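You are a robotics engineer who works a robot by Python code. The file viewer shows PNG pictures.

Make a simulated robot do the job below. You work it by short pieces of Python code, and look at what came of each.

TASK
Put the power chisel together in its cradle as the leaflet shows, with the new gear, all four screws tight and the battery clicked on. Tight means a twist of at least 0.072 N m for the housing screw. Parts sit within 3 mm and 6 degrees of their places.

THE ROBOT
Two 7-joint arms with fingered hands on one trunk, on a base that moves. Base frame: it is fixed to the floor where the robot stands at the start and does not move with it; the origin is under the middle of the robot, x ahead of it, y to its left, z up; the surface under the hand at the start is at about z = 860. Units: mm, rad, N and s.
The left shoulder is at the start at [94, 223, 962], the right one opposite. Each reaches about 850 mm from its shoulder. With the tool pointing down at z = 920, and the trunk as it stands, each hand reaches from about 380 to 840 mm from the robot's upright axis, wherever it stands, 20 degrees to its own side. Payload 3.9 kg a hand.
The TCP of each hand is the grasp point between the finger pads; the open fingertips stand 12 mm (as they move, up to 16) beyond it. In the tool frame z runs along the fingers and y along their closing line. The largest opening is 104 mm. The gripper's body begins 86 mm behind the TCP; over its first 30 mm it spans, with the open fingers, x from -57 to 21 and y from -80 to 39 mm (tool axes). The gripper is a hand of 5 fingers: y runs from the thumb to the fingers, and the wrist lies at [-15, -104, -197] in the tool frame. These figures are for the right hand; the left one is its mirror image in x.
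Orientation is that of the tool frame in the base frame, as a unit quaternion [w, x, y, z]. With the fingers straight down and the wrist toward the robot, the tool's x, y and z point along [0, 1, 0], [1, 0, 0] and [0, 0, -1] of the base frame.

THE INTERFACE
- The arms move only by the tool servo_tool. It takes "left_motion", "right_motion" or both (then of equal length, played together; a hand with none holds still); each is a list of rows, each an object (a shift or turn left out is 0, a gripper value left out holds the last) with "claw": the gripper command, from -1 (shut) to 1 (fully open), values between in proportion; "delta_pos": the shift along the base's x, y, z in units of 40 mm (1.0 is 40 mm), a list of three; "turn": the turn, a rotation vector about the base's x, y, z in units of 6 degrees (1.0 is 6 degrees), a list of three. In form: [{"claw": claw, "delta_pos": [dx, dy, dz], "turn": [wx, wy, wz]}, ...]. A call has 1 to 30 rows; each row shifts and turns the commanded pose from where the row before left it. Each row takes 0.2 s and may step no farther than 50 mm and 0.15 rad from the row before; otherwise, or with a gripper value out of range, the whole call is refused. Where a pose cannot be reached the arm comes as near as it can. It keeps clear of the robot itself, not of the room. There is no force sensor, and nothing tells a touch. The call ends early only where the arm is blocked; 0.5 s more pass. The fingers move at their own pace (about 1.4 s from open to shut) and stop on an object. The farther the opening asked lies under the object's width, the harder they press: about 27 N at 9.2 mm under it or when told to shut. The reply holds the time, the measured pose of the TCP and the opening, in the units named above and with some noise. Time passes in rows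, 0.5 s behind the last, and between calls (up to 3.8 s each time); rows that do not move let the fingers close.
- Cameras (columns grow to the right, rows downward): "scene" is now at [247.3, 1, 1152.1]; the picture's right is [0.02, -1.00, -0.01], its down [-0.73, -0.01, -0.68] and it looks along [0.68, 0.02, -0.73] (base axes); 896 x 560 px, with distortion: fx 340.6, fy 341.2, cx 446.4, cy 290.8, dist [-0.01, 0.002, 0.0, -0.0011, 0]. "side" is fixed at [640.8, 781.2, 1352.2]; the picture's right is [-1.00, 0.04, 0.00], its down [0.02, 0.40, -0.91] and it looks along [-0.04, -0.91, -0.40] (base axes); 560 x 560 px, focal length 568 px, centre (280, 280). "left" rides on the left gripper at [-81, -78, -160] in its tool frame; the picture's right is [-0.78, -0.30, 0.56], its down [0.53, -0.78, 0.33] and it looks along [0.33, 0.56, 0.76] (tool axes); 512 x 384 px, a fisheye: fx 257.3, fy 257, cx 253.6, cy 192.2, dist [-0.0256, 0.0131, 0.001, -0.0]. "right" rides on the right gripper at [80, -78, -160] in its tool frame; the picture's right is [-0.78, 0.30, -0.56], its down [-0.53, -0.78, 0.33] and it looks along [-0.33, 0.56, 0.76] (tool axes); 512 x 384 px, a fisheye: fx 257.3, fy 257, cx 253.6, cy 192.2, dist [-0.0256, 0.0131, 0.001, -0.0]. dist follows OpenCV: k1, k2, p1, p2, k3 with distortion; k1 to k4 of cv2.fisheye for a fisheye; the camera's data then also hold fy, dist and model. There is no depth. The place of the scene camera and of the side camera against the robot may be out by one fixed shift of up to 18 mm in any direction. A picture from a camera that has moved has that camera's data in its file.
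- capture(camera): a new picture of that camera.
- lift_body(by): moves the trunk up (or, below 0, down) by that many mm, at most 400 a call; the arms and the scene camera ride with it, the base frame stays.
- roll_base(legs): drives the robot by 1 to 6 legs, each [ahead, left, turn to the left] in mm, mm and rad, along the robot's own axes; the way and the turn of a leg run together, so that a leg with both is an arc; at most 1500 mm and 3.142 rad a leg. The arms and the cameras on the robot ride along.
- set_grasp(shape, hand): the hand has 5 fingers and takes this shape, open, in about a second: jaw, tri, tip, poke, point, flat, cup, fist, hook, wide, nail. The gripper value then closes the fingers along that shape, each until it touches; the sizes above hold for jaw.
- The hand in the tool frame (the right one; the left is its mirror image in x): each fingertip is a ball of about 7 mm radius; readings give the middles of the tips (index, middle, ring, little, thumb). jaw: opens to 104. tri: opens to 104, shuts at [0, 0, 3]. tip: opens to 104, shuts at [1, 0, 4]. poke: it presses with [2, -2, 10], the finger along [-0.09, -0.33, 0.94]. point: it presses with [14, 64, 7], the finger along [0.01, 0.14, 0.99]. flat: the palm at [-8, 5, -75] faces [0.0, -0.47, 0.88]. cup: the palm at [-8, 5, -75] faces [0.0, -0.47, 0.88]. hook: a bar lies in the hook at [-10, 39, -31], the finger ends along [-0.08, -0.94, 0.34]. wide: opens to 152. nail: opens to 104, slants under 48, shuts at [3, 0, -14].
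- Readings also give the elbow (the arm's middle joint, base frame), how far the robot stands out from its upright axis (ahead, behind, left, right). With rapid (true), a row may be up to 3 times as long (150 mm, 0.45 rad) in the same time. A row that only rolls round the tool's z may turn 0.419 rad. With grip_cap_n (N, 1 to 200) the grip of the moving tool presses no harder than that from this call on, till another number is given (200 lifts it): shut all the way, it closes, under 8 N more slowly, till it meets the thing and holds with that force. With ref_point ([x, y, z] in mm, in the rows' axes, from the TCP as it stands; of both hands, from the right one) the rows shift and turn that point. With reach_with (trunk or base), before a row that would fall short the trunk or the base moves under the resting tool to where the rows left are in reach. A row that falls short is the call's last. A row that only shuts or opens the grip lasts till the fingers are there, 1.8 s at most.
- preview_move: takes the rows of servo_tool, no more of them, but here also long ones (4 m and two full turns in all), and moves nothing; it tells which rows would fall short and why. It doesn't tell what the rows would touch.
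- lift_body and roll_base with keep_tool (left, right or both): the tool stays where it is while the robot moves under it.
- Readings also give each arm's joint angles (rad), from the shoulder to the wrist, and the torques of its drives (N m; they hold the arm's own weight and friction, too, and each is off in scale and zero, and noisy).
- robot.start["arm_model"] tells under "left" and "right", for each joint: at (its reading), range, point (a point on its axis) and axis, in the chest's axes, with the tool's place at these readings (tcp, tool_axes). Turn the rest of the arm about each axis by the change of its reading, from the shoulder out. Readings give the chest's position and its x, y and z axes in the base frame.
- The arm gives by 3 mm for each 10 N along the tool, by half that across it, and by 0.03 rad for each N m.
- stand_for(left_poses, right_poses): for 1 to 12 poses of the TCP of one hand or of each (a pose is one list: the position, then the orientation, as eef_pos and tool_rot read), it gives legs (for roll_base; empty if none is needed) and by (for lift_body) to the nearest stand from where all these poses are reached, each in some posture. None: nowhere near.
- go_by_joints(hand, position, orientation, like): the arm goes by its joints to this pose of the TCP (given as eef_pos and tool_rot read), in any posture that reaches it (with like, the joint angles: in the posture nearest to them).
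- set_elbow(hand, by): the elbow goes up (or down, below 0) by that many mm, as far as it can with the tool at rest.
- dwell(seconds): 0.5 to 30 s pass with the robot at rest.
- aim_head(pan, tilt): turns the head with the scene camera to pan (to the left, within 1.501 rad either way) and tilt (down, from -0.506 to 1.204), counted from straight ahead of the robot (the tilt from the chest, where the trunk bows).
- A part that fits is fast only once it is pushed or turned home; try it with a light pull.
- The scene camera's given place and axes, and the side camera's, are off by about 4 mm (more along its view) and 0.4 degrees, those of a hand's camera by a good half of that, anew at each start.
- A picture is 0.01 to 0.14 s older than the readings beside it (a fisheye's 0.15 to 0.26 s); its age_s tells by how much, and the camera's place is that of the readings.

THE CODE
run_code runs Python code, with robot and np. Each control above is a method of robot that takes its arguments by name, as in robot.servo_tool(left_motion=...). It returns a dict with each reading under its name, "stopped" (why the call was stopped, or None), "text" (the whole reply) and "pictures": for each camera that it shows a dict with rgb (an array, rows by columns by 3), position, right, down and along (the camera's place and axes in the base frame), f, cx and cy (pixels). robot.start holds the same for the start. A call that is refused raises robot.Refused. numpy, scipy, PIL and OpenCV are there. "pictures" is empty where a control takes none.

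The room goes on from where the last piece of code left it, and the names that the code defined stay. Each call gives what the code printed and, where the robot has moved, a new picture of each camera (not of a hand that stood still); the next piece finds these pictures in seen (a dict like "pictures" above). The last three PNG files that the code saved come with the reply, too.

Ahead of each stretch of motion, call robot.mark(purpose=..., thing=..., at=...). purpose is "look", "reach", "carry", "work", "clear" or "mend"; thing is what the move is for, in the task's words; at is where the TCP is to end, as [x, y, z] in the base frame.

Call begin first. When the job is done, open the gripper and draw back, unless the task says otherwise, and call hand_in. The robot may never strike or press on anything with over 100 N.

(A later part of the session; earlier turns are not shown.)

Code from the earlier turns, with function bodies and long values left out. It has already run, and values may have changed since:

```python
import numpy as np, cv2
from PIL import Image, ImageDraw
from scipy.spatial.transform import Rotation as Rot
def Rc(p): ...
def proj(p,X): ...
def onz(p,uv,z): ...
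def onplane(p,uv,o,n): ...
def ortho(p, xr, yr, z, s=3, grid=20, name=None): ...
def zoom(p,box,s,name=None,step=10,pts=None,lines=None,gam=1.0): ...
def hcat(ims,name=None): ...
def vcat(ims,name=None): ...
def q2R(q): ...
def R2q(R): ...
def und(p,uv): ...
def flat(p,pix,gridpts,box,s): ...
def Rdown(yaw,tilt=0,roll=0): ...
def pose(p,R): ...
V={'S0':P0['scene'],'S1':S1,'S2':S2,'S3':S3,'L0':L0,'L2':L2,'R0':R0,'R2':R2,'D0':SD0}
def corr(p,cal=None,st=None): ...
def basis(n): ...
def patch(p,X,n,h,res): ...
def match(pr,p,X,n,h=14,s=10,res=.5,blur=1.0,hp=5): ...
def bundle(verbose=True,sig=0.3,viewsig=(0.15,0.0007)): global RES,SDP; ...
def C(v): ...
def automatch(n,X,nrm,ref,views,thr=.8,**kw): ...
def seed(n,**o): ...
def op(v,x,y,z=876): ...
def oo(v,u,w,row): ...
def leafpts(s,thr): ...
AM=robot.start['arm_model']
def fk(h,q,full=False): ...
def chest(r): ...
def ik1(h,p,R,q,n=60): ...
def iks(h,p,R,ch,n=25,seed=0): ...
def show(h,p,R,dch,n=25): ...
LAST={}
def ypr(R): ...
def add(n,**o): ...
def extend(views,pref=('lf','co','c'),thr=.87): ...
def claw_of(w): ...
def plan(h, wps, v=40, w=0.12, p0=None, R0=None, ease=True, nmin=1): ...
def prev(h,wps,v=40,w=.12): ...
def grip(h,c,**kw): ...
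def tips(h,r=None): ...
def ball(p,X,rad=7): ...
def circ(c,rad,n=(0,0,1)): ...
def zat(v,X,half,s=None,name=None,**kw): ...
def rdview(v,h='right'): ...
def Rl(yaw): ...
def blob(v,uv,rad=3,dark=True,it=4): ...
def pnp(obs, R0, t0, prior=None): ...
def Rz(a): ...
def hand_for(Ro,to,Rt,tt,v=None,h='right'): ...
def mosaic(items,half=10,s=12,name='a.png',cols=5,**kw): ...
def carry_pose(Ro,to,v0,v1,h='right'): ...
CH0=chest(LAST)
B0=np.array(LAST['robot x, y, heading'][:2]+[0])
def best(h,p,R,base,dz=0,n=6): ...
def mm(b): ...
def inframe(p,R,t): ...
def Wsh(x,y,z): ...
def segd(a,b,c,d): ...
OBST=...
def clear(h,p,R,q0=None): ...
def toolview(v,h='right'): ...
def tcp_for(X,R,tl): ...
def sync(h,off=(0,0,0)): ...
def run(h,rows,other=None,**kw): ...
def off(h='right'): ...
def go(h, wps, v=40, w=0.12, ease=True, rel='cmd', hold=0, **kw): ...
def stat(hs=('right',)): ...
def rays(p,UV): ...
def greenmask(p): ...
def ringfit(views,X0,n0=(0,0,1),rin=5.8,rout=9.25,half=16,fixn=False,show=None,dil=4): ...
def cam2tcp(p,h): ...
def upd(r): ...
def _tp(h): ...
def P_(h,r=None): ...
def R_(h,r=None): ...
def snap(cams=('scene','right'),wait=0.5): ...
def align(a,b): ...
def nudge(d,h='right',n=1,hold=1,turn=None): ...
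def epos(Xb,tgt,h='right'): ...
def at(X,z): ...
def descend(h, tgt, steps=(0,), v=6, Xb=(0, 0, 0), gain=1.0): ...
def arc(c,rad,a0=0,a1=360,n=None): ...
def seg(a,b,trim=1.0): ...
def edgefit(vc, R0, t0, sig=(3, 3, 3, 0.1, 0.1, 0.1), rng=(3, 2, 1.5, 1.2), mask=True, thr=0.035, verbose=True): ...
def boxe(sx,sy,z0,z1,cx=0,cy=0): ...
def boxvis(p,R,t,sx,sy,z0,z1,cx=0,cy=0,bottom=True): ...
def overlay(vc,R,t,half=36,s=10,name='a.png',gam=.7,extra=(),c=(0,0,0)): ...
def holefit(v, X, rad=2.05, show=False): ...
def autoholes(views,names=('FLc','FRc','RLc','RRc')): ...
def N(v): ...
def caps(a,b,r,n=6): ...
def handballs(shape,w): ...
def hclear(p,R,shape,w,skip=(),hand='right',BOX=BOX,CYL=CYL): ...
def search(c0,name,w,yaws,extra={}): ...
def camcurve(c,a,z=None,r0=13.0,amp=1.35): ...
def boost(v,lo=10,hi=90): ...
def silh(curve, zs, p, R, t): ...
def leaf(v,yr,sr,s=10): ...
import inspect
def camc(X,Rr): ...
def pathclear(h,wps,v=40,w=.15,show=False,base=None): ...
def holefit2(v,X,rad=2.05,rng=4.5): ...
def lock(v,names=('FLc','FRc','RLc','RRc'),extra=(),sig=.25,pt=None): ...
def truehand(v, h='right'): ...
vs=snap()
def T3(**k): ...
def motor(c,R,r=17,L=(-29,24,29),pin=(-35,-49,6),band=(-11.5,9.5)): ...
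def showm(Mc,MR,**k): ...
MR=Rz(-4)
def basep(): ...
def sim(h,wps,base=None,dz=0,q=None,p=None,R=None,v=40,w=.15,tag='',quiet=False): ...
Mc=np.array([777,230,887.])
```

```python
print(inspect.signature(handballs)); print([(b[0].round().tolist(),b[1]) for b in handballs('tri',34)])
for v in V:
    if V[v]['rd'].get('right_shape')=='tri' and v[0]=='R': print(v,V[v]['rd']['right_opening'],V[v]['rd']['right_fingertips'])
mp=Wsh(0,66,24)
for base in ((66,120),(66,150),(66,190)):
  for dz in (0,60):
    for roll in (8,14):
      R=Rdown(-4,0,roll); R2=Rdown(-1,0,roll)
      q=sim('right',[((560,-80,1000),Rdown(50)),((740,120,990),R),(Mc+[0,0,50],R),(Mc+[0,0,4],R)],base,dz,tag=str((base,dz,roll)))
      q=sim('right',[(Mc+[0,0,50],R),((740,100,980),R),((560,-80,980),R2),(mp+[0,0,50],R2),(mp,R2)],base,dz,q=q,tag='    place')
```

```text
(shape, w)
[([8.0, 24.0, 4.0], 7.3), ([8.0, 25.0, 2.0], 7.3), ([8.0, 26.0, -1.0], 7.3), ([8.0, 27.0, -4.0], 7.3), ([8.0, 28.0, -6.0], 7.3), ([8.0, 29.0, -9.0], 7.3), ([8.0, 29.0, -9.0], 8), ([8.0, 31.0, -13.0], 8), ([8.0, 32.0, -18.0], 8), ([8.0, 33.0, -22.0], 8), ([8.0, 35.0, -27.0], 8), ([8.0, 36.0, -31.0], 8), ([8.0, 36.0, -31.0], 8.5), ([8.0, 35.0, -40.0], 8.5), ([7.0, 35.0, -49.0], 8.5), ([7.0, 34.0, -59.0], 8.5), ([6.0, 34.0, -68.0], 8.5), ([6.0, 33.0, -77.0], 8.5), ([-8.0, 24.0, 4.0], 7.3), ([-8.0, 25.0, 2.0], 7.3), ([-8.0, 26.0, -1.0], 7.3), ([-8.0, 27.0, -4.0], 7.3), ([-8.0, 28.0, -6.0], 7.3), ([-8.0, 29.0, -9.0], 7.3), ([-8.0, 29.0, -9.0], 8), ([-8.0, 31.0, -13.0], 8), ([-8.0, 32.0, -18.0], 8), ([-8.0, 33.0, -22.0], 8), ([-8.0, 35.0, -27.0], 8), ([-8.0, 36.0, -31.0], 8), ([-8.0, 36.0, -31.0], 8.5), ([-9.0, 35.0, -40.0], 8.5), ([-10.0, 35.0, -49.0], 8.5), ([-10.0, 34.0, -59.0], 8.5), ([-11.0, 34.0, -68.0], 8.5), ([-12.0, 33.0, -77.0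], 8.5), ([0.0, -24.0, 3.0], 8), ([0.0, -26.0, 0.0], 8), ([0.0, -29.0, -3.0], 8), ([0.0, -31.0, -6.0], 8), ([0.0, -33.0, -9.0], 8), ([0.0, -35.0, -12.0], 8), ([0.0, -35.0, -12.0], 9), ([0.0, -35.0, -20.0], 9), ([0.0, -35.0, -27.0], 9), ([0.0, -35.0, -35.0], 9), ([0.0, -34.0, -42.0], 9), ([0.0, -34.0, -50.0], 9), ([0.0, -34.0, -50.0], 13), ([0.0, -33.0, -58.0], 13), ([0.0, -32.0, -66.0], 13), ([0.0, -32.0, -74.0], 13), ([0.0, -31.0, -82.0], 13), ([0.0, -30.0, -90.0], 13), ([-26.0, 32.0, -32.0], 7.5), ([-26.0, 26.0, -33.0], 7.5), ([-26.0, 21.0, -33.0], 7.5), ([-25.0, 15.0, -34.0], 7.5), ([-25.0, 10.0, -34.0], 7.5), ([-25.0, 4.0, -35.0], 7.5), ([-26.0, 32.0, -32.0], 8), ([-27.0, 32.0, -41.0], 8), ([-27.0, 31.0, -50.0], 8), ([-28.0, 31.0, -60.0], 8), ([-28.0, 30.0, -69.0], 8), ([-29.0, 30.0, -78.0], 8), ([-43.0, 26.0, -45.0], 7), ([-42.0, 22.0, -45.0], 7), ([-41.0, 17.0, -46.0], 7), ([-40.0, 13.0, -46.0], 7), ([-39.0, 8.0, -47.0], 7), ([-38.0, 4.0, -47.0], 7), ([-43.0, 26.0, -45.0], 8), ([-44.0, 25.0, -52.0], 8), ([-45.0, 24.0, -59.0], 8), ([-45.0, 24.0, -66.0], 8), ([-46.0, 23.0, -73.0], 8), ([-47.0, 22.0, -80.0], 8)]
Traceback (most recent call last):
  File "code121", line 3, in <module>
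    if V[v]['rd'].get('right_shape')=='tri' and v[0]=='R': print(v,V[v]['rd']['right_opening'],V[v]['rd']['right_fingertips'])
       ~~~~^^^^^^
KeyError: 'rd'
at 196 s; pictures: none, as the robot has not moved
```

```python
for v in V:
    rd=V[v].get('rd',{})
    if rd.get('right_shape')=='tri' and v[0]=='R': print(v,rd['right_opening'],rd['right_fingertips'])
mp=Wsh(0,66,24)
for base in ((66,120),(66,150),(66,190)):
  for dz in (0,60):
    for roll in (8,14):
      R=Rdown(-4,0,roll); R2=Rdown(-1,0,roll)
      q=sim('right',[((560,-80,1000),Rdown(50)),((740,120,990),R),(Mc+[0,0,50],R),(Mc+[0,0,4],R)],base,dz,tag=str((base,dz,roll)))
      q=sim('right',[(Mc+[0,0,50],R),((740,100,980),R),((560,-80,980),R2),(mp+[0,0,50],R2),(mp,R2)],base,dz,q=q,tag='    place')
```

```text
R11 74.7 [[8.4, 42.7, 4.6], [-8.2, 43.1, 4.1], [-24.9, -7.3, -55.2], [-35.5, -8.8, -61.6], [-0.1, -43.8, 3.1]]
R12 45.9 [[8.0, 31.7, 4.0], [-7.7, 30.4, 4.0], [-24.6, -7.6, -61.3], [-36.5, -6.4, -66.8], [0.4, -32.2, 3.3]]
R13 45.0 [[8.0, 31.7, 4.0], [-7.7, 30.4, 4.0], [-24.1, -4.0, -64.5], [-36.7, -5.6, -71.2], [-0.1, -31.8, 2.9]]
R14 44.4 [[8.8, 31.7, 3.9], [-8.7, 31.1, 3.2], [-24.1, -4.0, -64.5], [-36.7, -5.6, -71.2], [-0.1, -31.8, 2.9]]
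R15 44.5 [[8.0, 31.6, 4.0], [-8.7, 31.1, 3.2], [-24.1, -4.0, -64.5], [-36.7, -5.6, -71.2], [-0.1, -31.8, 2.9]]
R16 45.2 [[8.0, 31.6, 4.0], [-8.7, 31.1, 3.2], [-24.1, -4.0, -64.5], [-36.7, -5.6, -71.2], [-0.2, -32.5, 2.8]]
R17 63.0 [[9.4, 38.6, 3.6], [-8.1, 39.0, 3.5], [-25.0, -6.7, -55.0], [-35.8, -8.1, -62.0], [0.1, -40.4, 3.2]]
R19 63.0 [[9.4, 38.6, 3.6], [-8.1, 39.0, 3.5], [-25.0, -6.7, -55.0], [-35.8, -8.1, -62.0], [0.1, -40.4, 3.2]]
R26 33.0 [[7.7, 24.1, 4.5], [-8.5, 24.3, 4.3], [-24.5, -6.8, -54.8], [-35.6, -7.9, -62.5], [0.2, -24.3, 3.9]]
R27 6.1 [[9.1, 9.8, 4.2], [-9.3, 6.3, 4.0], [-25.0, -7.4, -56.8], [-35.0, -8.4, -63.5], [-0.8, -18.0, 3.8]]
R28 3.3 [[9.1, 9.1, 4.5], [-9.3, 0.4, 1.4], [-25.6, -3.8, -65.8], [-36.8, -4.3, -69.9], [-1.2, -10.5, 1.7]]
R36 58.8 [[9.0, 36.8, 3.9], [-9.1, 37.0, 4.2], [-24.9, -7.1, -55.8], [-35.8, -8.1, -62.3], [-0.3, -37.6, 3.7]]
R37 41.0 [[9.3, 26.9, 4.1], [-8.5, 27.8, 3.9], [-24.3, -5.2, -65.1], [-37.2, -5.8, -71.9], [1.0, -31.1, 2.9]]
R38 41.1 [[9.3, 26.9, 4.1], [-8.9, 27.3, 4.4], [-24.3, -5.2, -65.1], [-37.2, -5.8, -71.9], [0.5, -28.5, 2.8]]
R39 41.1 [[9.3, 26.9, 4.1], [-8.9, 27.3, 4.4], [-24.3, -5.2, -65.1], [-37.2, -5.8, -71.9], [0.5, -28.5, 2.8]]
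R40 41.1 [[9.3, 26.9, 4.1], [-9.8, 29.2, 4.3], [-24.3, -5.2, -65.1], [-37.2, -5.8, -71.9], [0.5, -28.5, 2.8]]
R41 57.7 [[8.2, 35.8, 4.4], [-9.6, 35.4, 3.3], [-25.0, -6.8, -55.7], [-36.1, -7.9, -61.7], [-0.4, -37.2, 2.8]]
((66, 120), 0, 8) rows 17 ikerr 0.000 margin (0.19, 2, 15) {'ydrv': (8, 'fore', 16), 'rdrv': (43, 'fore', 15)} q [ 2.19 -0.18 -1.74  0.73  1.46 -1.19  1.08] elbow [ 466.  -27. 1051.]
    place rows 19 ikerr 0.000 margin (0.13, 4, 18) {'ydrv': (14, 'fore', 0), 'rdrv': (43, 'fore', 0)} q [ 2.67  1.88 -1.57  2.38  1.73 -1.64  0.61] elbow [ 105. -422.  900.]
((66, 120), 0, 14) rows 17 ikerr 0.000 margin (0.28, 2, 15) {'ydrv': (23, 'fore', 16), 'rdrv': (58, 'fore', 16)} q [ 2.18 -0.09 -1.73  0.85  1.46 -1.12  1.17] elbow [ 472.  -54. 1051.]
    place rows 19 ikerr 0.000 margin (0.18, 4, 18) {'ydrv': (29, 'fore', 0), 'rdrv': (60, 'fore', 0)} q [ 2.63  1.92 -1.56  2.34  1.79 -1.59  0.59] elbow [  92. -418.  893.]
((66, 120), 60, 8) rows 17 ikerr 0.000 margin (0.24, 2, 15) {'ydrv': (20, 'fore', 16), 'rdrv': (49, 'fore', 16)} q [ 2.09 -0.14 -1.76  0.83  1.35 -1.13  1.18] elbow [ 477.  -39. 1082.]
    place rows 19 ikerr 0.000 margin (0.05, 4, 18) {'ydrv': (33, 'fore', 0), 'rdrv': (53, 'fore', 0)} q [ 2.53  2.02 -1.67  2.47  1.59 -1.47  0.54] elbow [  64. -407.  940.]
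((66, 120), 60, 14) rows 17 ikerr 0.000 margin (0.32, 2, 15) {'ydrv': (32, 'fore', 16)} q [ 2.08 -0.06 -1.74  0.93  1.35 -1.06  1.26] elbow [ 481.  -63. 1080.]
    place rows 19 ikerr 0.000 margin (0.1, 4, 18) {'ydrv': (44, 'fore', 0)} q [ 2.49  2.06 -1.65  2.42  1.67 -1.41  0.5 ] elbow [  51. -402.  937.]
((66, 150), 0, 8) rows 17 ikerr 0.000 margin (0.31, 2, 15) {'ydrv': (12, 'fore', 16), 'rdrv': (46, 'fore', 16)} q [ 2.2  -0.07 -1.73  0.87  1.44 -1.19  1.11] elbow [ 472.  -33. 1056.]
    place rows 19 ikerr 0.000 margin (0.21, 4, 18) {'ydrv': (20, 'fore', 0), 'rdrv': (47, 'fore', 0)} q [ 2.65  1.92 -1.56  2.3   1.72 -1.65  0.49] elbow [  94. -388.  892.]
((66, 150), 0, 14) rows 17 ikerr 0.000 margin (0.38, 2, 15) {'ydrv': (24, 'fore', 16), 'rdrv': (59, 'fore', 16)} q [ 2.19  0.01 -1.72  0.96  1.44 -1.12  1.18] elbow [ 475.  -57. 1054.]
    place rows 19 ikerr 0.000 margin (0.26, 4, 18) {'ydrv': (32, 'fore', 0)} q [ 2.61  1.95 -1.55  2.26  1.79 -1.6   0.48] elbow [  83. -385.  888.]
((66, 150), 60, 8) rows 16 ikerr 0.000 margin (0.35, 2, 14) {'ydrv': (23, 'fore', 15), 'rdrv': (51, 'fore', 15)} q [ 2.1  -0.04 -1.75  0.95  1.33 -1.13  1.2 ] elbow [ 481.  -42. 1085.]
    place rows 19 ikerr 0.000 margin (0.13, 4, 18) {'ydrv': (37, 'fore', 0), 'rdrv': (55, 'fore', 0)} q [ 2.52  2.06 -1.65  2.38  1.61 -1.47  0.42] elbow [  54. -372.  934.]
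((66, 150), 60, 14) rows 16 ikerr 0.000 margin (0.42, 4, 0) {'ydrv': (33, 'fore', 15)} q [ 2.09  0.03 -1.74  1.03  1.33 -1.06  1.27] elbow [ 483.  -65. 1082.]
    place rows 19 ikerr 0.000 margin (0.18, 4, 18) {'ydrv': (45, 'fore', 0)} q [ 2.48  2.08 -1.64  2.33  1.69 -1.42  0.39] elbow [  43. -368.  934.]
((66, 190), 0, 8) rows 16 ikerr 0.000 margin (0.44, 2, 14) {'ydrv': (13, 'fore', 15), 'rdrv': (47, 'fore', 15)} q [ 2.2   0.06 -1.72  1.    1.41 -1.2   1.12] elbow [ 474.  -35. 1057.]
    place rows 19 ikerr 0.000 margin (0.26, 6, 17) {'ydrv': (22, 'fore', 0), 'rdrv': (49, 'fore', 0)} q [ 2.63  1.95 -1.54  2.19  1.71 -1.66  0.34] elbow [  84. -345.  886.]
((66, 190), 0, 14) rows 16 ikerr 0.000 margin (0.47, 4, 0) {'ydrv': (24, 'fore', 15), 'rdrv': (59, 'fore', 15)} q [ 2.19  0.13 -1.71  1.08  1.42 -1.12  1.18] elbow [ 474.  -56. 1054.]
    place rows 19 ikerr 0.000 margin (0.3, 6, 17) {'ydrv': (33, 'fore', 0)} q [ 2.59  1.98 -1.53  2.14  1.78 -1.62  0.33] elbow [  76. -342.  885.]
((66, 190), 60, 8) rows 16 ikerr 0.000 margin (0.44, 4, 0) {'ydrv': (23, 'fore', 15), 'rdrv': (51, 'fore', 15)} q [ 2.1   0.09 -1.75  1.08  1.31 -1.13  1.21] elbow [ 482.  -43. 1087.]
    place rows 19 ikerr 0.000 margin (0.25, 4, 18) {'ydrv': (38, 'fore', 0), 'rdrv': (56, 'fore', 0)} q [ 2.5   2.08 -1.63  2.26  1.63 -1.48  0.27] elbow [  45. -328.  932.]
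((66, 190), 60, 14) rows 16 ikerr 0.000 margin (0.44, 4, 0) {'ydrv': (32, 'fore', 15)} q [ 2.09  0.15 -1.74  1.14  1.31 -1.05  1.27] elbow [ 481.  -63. 1083.]
    place rows 19 ikerr 0.000 margin (0.3, 4, 14) {'ydrv': (45, 'fore', 0)} q [ 2.46  2.1  -1.63  2.21  1.72 -1.43  0.25] elbow [  38. -326.  934.]
at 196 s; pictures: none, as the robot has not moved
```

```python
robot.mark(purpose='reach',thing='motor',at=[777,226,893])
upd(robot.set_grasp(shape='tri',hand='right'))
b=basep(); d=Rz(-np.degrees(b[2]))[:2,:2]@(np.array([66,150])-b[:2])
roll([[float(d[0]),float(d[1]),0.]])
upd(robot.aim_head(pan=-0.55,tilt=0.6)); sync('right'); print(basep()); stat()
vs=snap(('scene','right','left'),wait=.5)
for v in vs[:2]: lock(v)
l=motor(Mc,MR,r=17.3,L=(-29,24,29),pin=(-39,-53,6.5),band=(-13.5,9.5))
hcat([zat(v,Mc,45,7,lines=l) for v in (vs[0],vs[2])],'a.png')
```

```text
Traceback (most recent call last):
  File "code123", line 4, in <module>
    roll([[float(d[0]),float(d[1]),0.]])
    ~~~~^^^^^^^^^^^^^^^^^^^^^^^^^^^^^^^^
TypeError: 'int' object is not callable
at 197 s; pictures: scene, right, side
```

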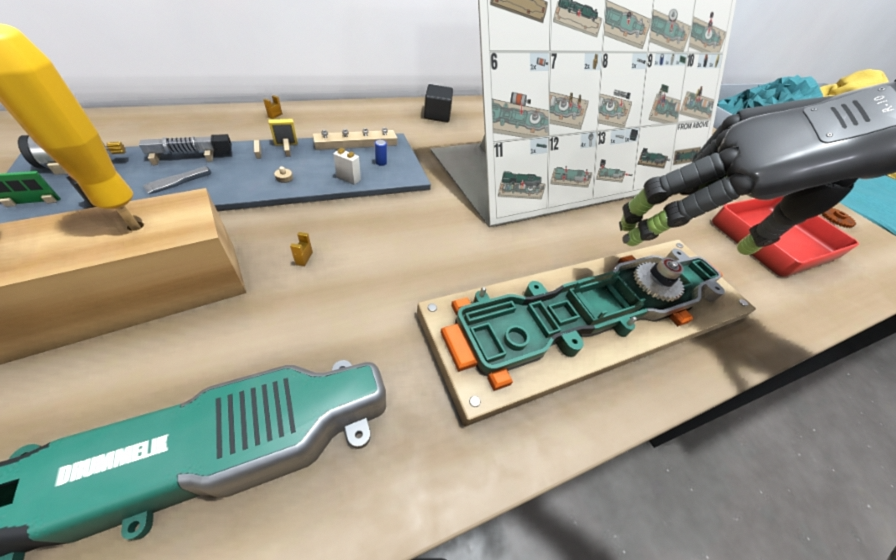

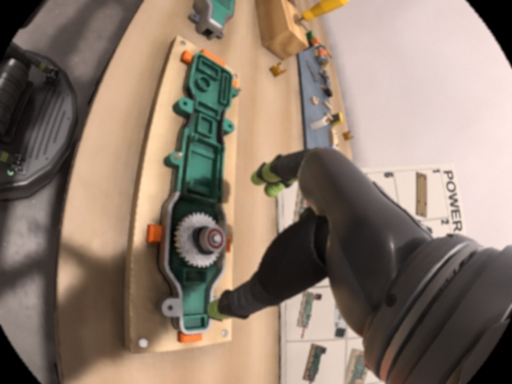

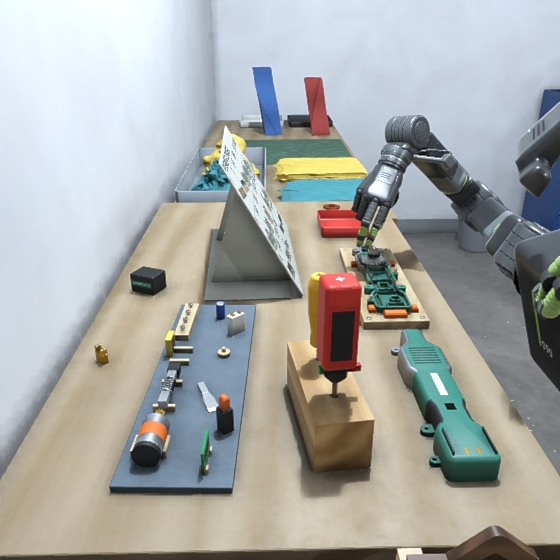

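```python
def drive(x,y,th=None,**kw):
    b=basep(); d=Rz(-np.degrees(b[2]))[:2,:2]@(np.array([x,y])-b[:2])
    r=upd(robot.roll_base(legs=[[float(d[0]),float(d[1]),0. if th is None else float(th-b[2])]],**kw)); sync('right'); sync('left'); print('base',basep()); return r
drive(66,150)
upd(robot.aim_head(pan=-0.55,tilt=0.6)); sync('right'); stat()
vs=snap(('scene','right','left'),wait=.5)
for v in vs[:2]: lock(v)
l=motor(Mc,MR,r=17.3,L=(-29,24,29),pin=(-39,-53,6.5),band=(-13.5,9.5))
hcat([zat(v,Mc,45,7,lines=l) for v in (vs[0],vs[2])],'a.png')
```

```text
base [ 68.9 146.6  -0. ]
right t 203.1 [ 429.06 -220.29  947.94] ypr [ 64.79  -0.53 -14.54] open 96.1 q [ 2.38  1.7  -1.32  2.1   2.13 -1.56 -0.63] m-c [0. 0. 0.]
views ['S59', 'R59', 'L59']
S59 3 holes; px before [0.8 0.6 0.  0.2 0.3 0.2] after [ 0.3  0.2 -0.3 -0.1 -0.  -0.1]
R59 2 holes; px before [0.4 0.5 0.5 0.9] after [-0.  -0.2  0.   0.2]
at 207 s; pictures: scene, right, left, side, a.png
```

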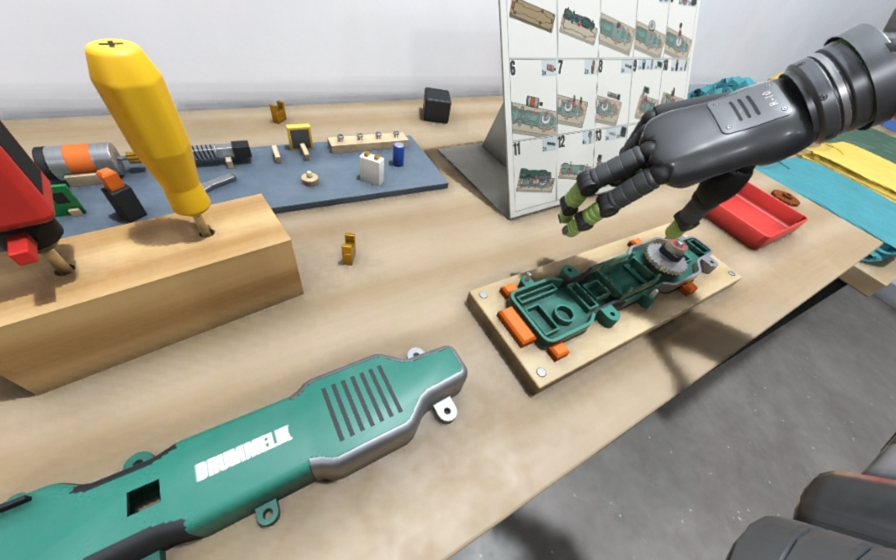

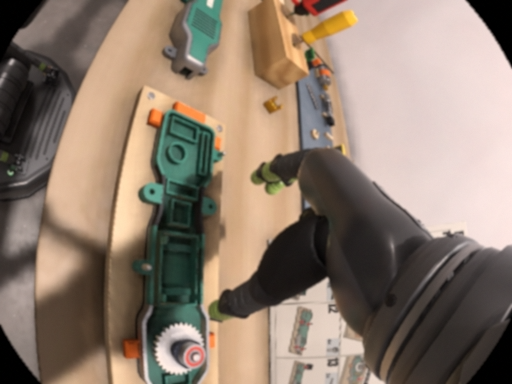

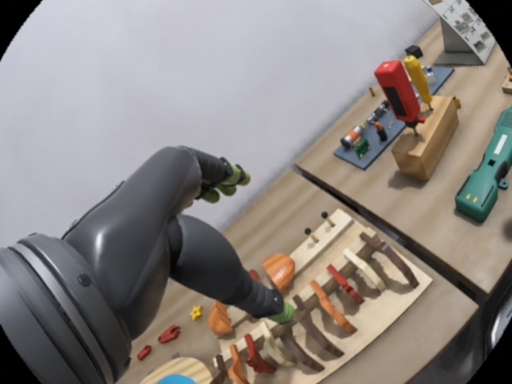

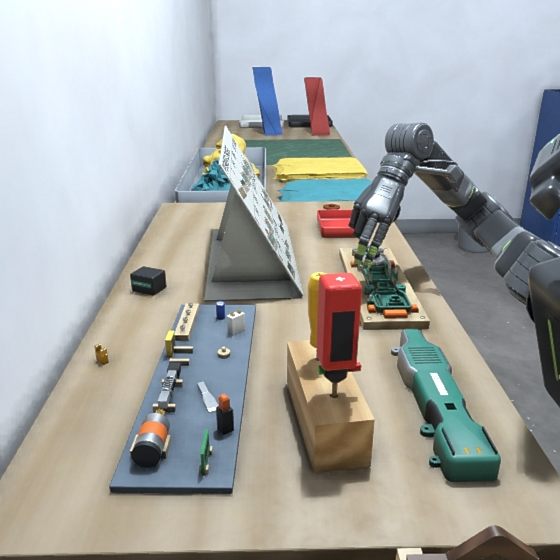

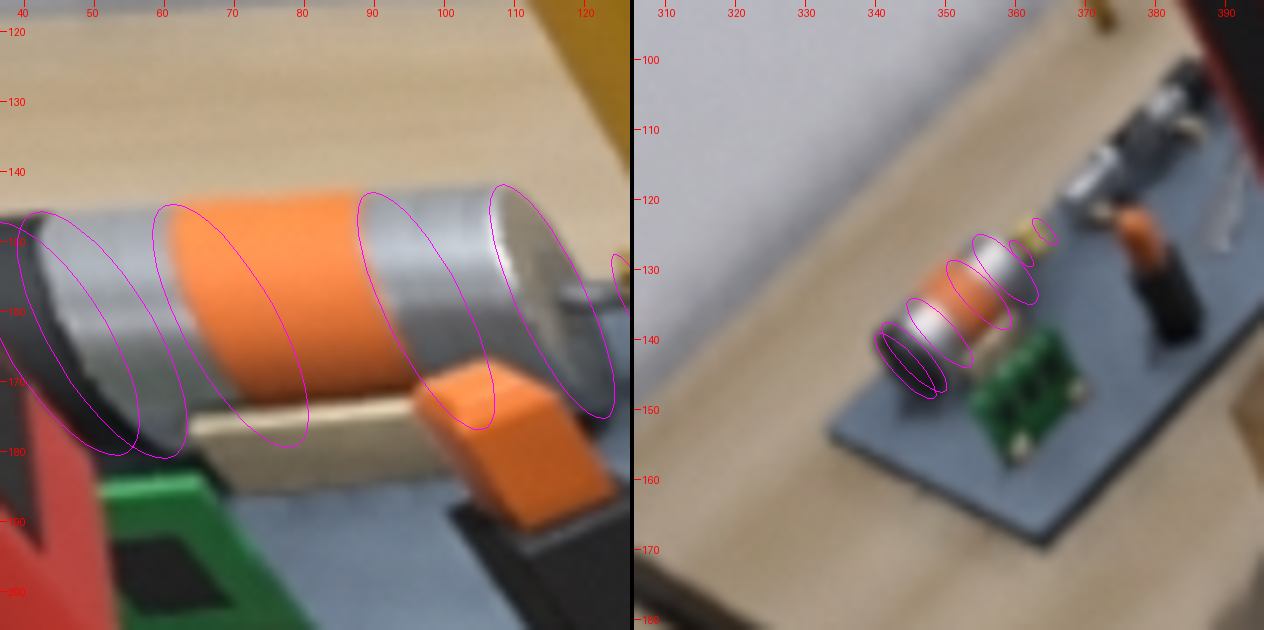

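```python
a=onz(C('S59'),(70.5,186),869.3); print('rest foot',a); 
print('rest top rear',onplane(C('S59'),(64.5,177.5),a,(1,-.06,0)) )
Mc=np.array([777,229,887.])
l=motor(Mc,MR,r=17,L=(-28.5,22.5,28.5),pin=(-38,-52,6.5),band=(-13,9))
hcat([zat('S59',Mc+[-30,-10,0],60,8,lines=l),zat('R59',Wsh(0,72,10),55,8.7,gam=.65)],'a.png')
hcat([zat('S57',Wsh(0,72,10),45,10,gam=.65),zat('R57',Wsh(0,72,10),45,10,gam=.65)],'b.png')
```

```text
rest foot [762.53 247.27 869.3 ]
rest top rear [762.5  246.91 879.44]
at 207 s; pictures: a.png, b.png
```

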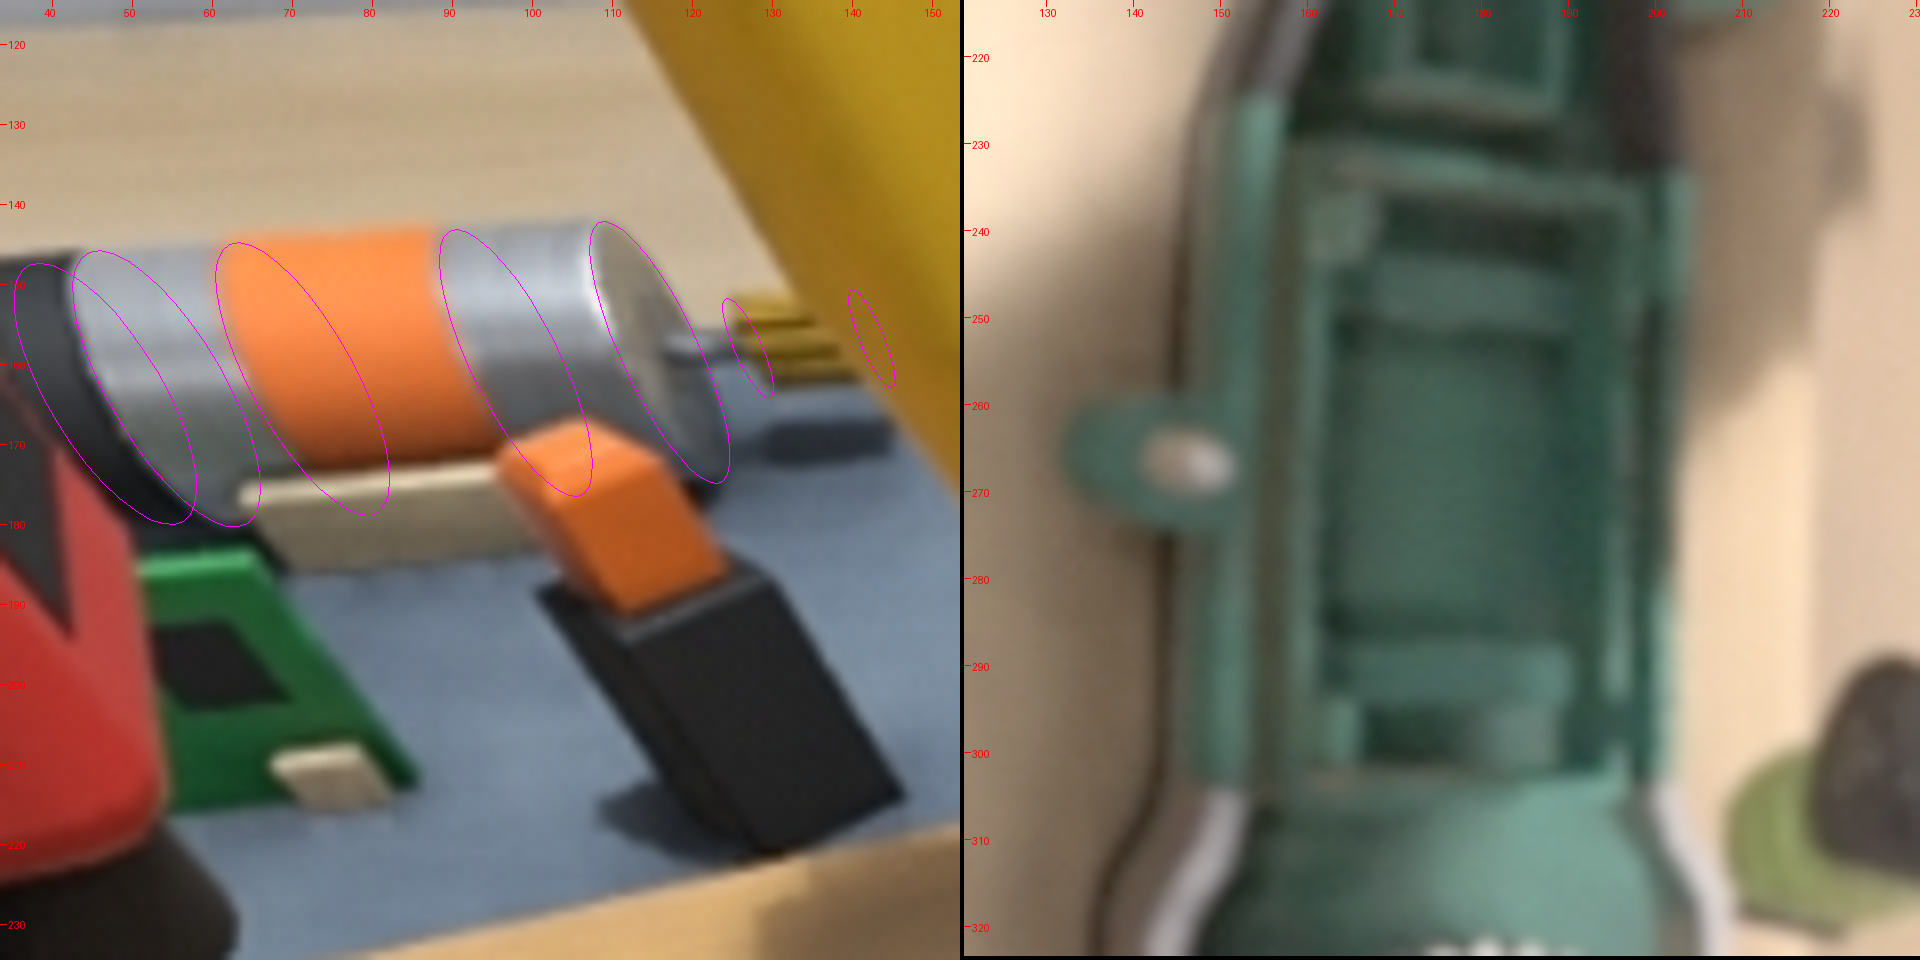

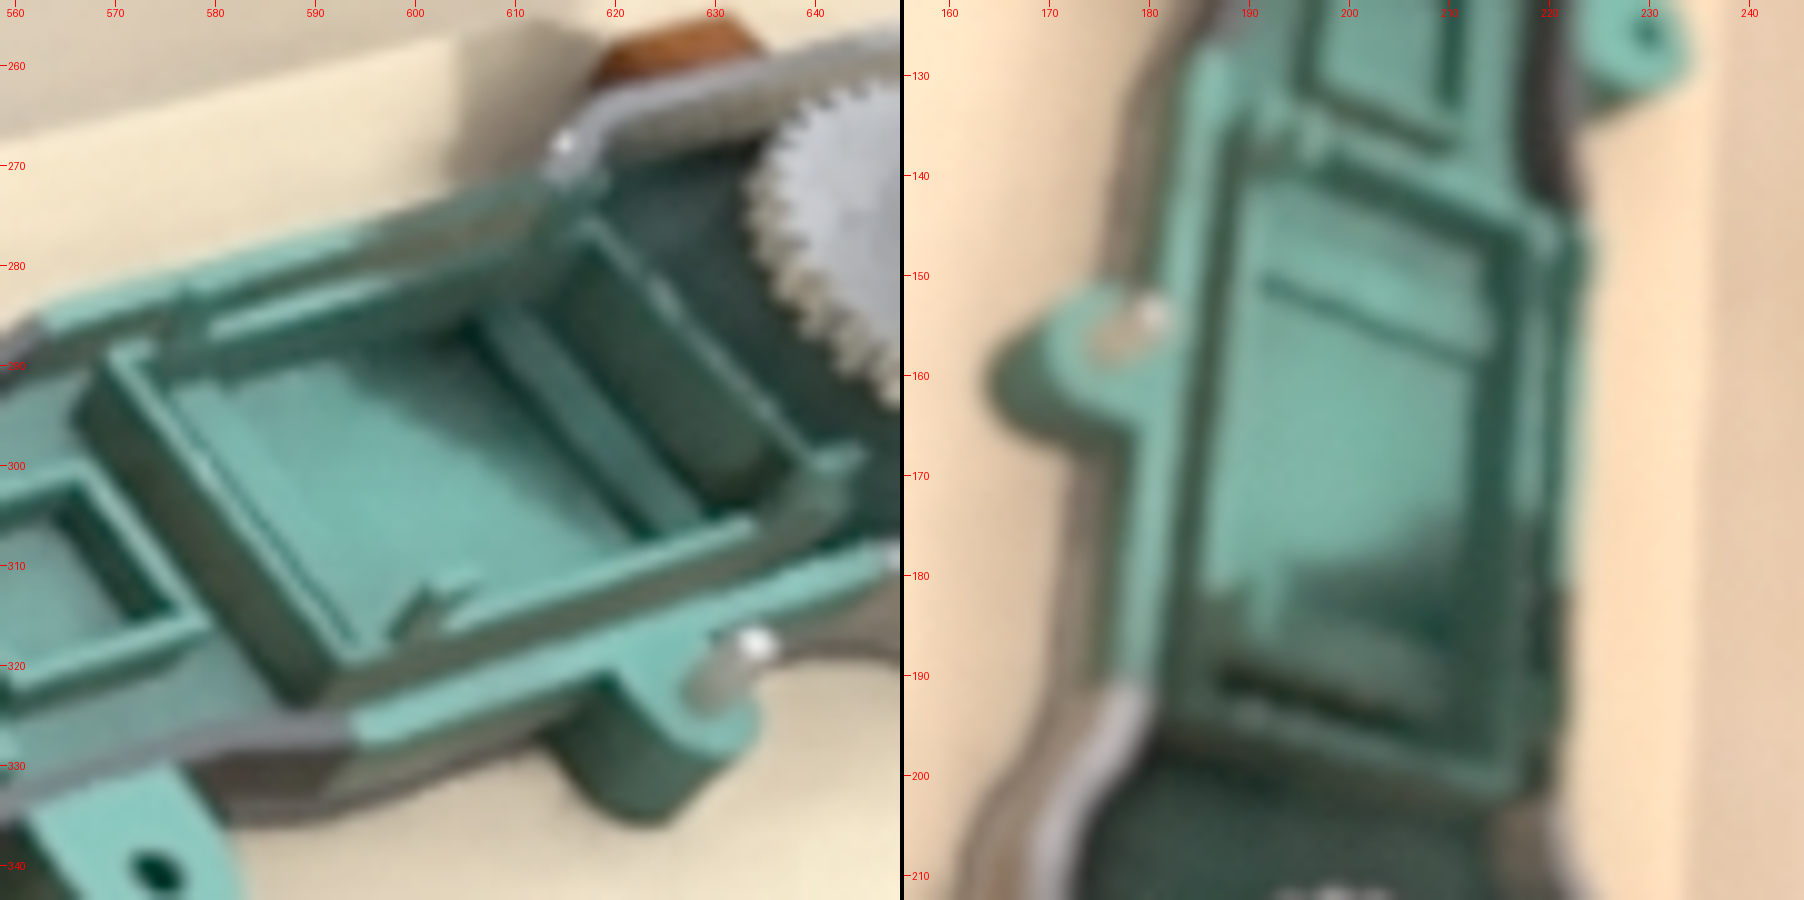

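```python
print('ydrv',T3(S59=(110,46),R59=(354,17),L59=(410,59)))
Mc=np.array([779.3,229.6,886.3]); TRI=np.array([0,0,3.7]); Rm=Rdown(-4,0,12)
pm=tcp_for(Mc+MR@[0,-4.5,2.3],Rm,TRI); print(pm)
wps=[((560,-80,985),Rdown(40,0,0),claw_of(58)),((735,110,975),Rm),(pm+[0,-10,55],Rm),(pm+[0,0,36],Rm)]
sim('right',wps); prev('right',wps)
```

```text
ydrv (array([ 566.6,  128.3, 1053.1]), [[6.7, 4.1], [-0.3, -1.1], [-1.1, -0.3]])
[778.93 224.34 892.22]
 rows 15 ikerr 0.000 margin (0.37, 2, 14) {'ydrv': (31, 'fore', 14)} q [ 2.22 -0.03 -1.64  0.86  1.44 -1.22  1.08] elbow [ 471.  -45. 1063.]
every row is in reach
right fingertips at the last pose, as now bent (base frame): [[838.0, 229.0, 928.0], [838.0, 212.0, 923.0], [770.0, 189.0, 977.0], [769.0, 177.0, 982.0], [721.0, 229.0, 927.0]]
at 209 s; pictures: scene, side
```

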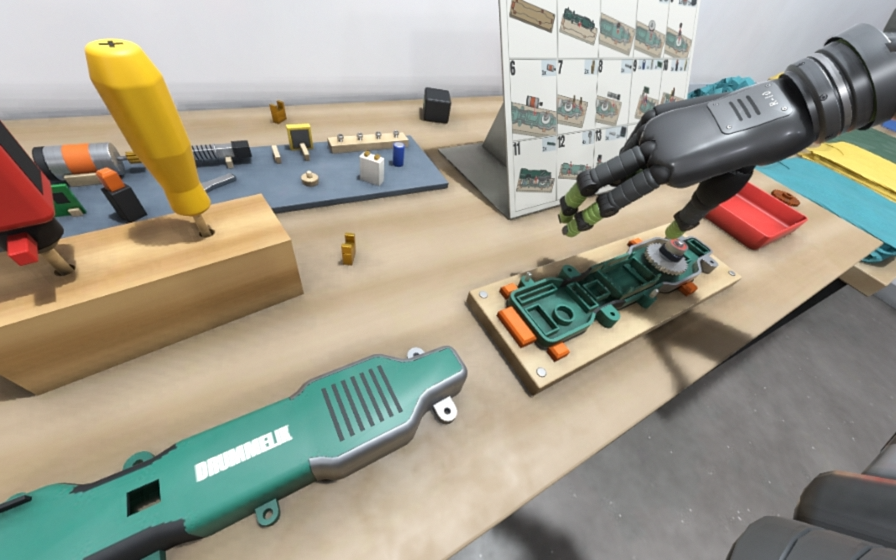

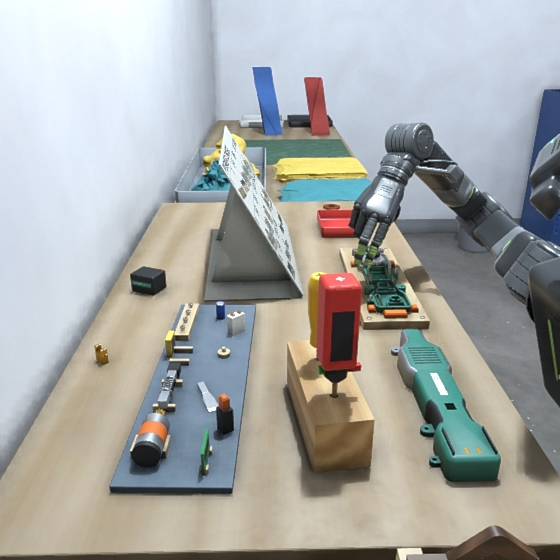

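```python
ims=[]
for v in ('S0','S1','S57','S59','L59','R59','D58','L0'):
    p=C(v); uv=proj(p,np.array([540,135,1045.])); print(v,uv)
    if -30<uv[0]<p['rgb'].shape[1]+30 and -30<uv[1]<p['rgb'].shape[0]+30:
        ims.append(zoom(p,(uv[0]-40,uv[1]-40,uv[0]+40,uv[1]+40),6,pts=[np.array([540,135,1045.])]))
vcat([hcat(ims[:4]),hcat(ims[4:])],'a.png')
```

```text
S0 [289.68 108.5 ]
S1 [-304.98  374.43]
S57 [-30.7   73.48]
S59 [109.29  88.1 ]
L59 [419.7   63.77]
R59 [341.21   5.1 ]
D58 [341.12 283.21]
L0 [258.77 223.29]
at 209 s; pictures: a.png
```

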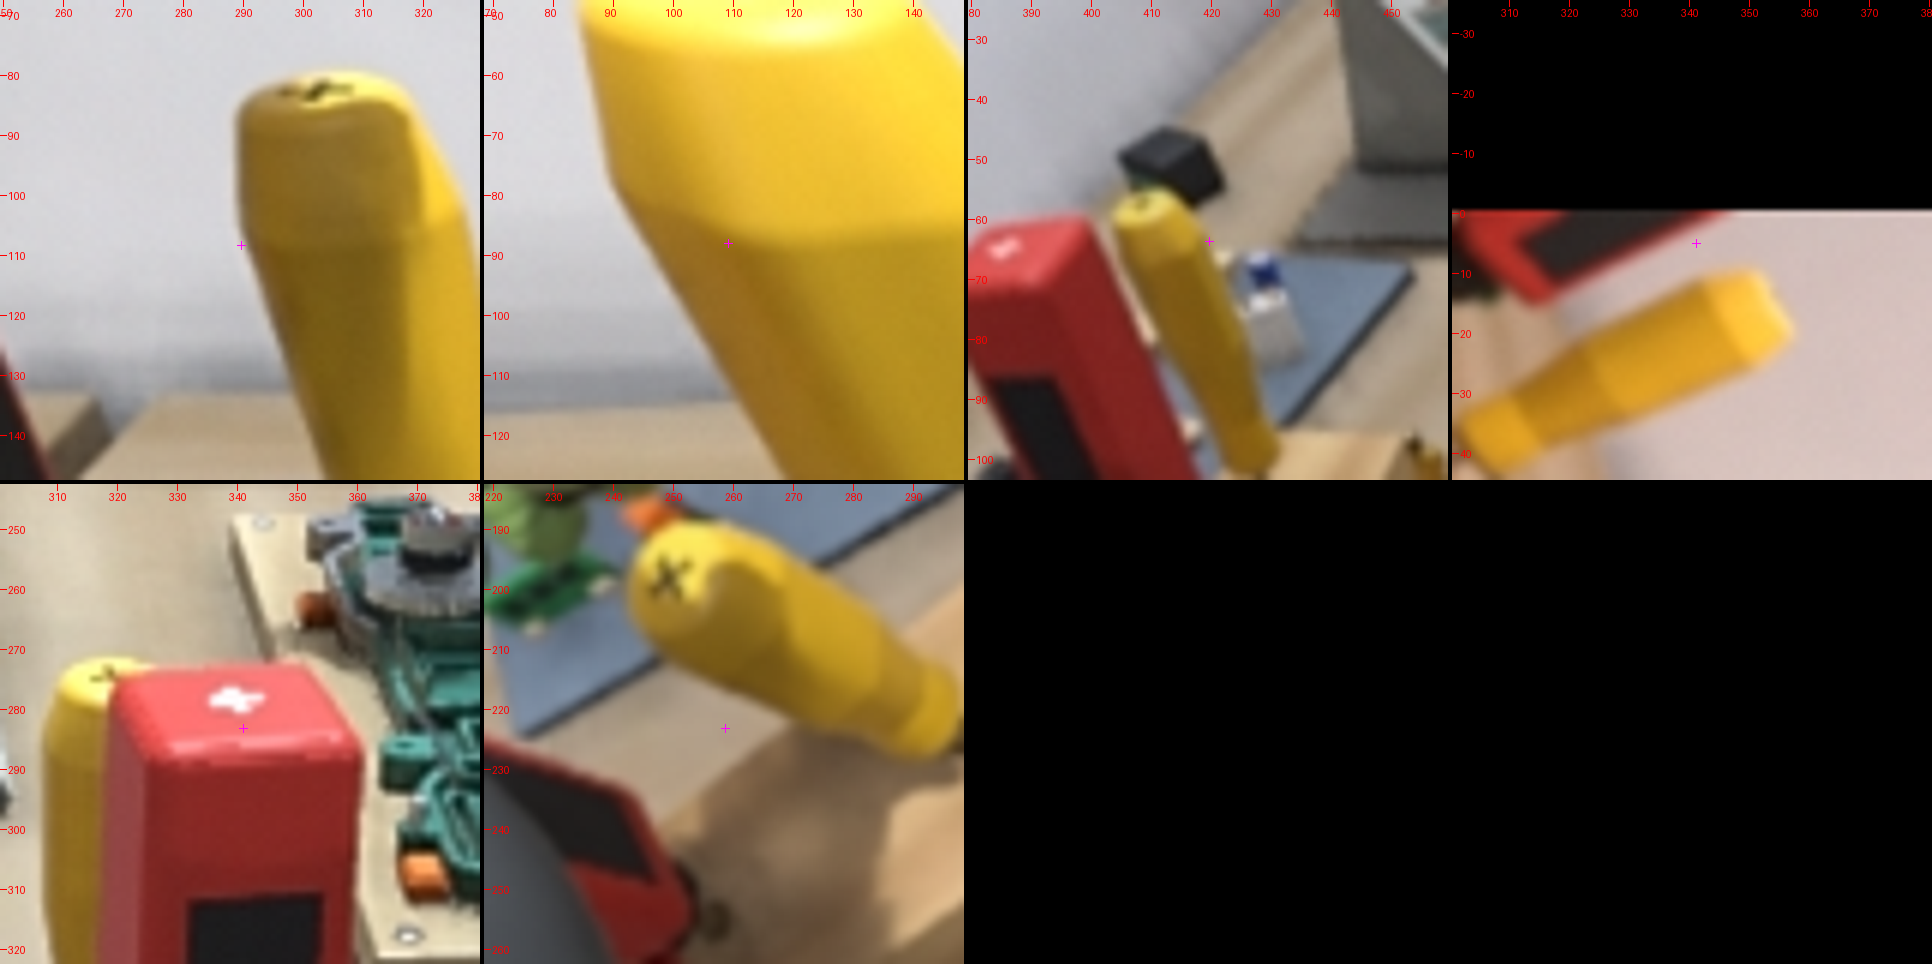

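```python
yt=T3(S0=(302.3,82.7),L59=(408.5,57.7),L0=(249.5,198.3),S59=(110,44)); print(yt)
print(T3(L59=(385.5,64.8),D58=(339.8,278.3)))
print('y hole',T3(S59=(206,232.5),S57=(134,224)))
Image.fromarray(V['S0']['rgb'][:300,100:500]).resize((1600,1200),Image.LANCZOS).save('a.png')
```

```text
(array([ 565.9,  129.6, 1056.1]), [[-0.0, 0.0], [-0.3, -0.1], [0.4, 0.4], [0.3, -0.2]])
(array([ 553.7,  208.7, 1085. ]), [[0.1, 0.3], [-0.0, -0.4]])
y hole (array([564.8, 127. , 930.8]), [[-0.2, -0.9], [0.2, 0.9]])
at 209 s; pictures: a.png
```

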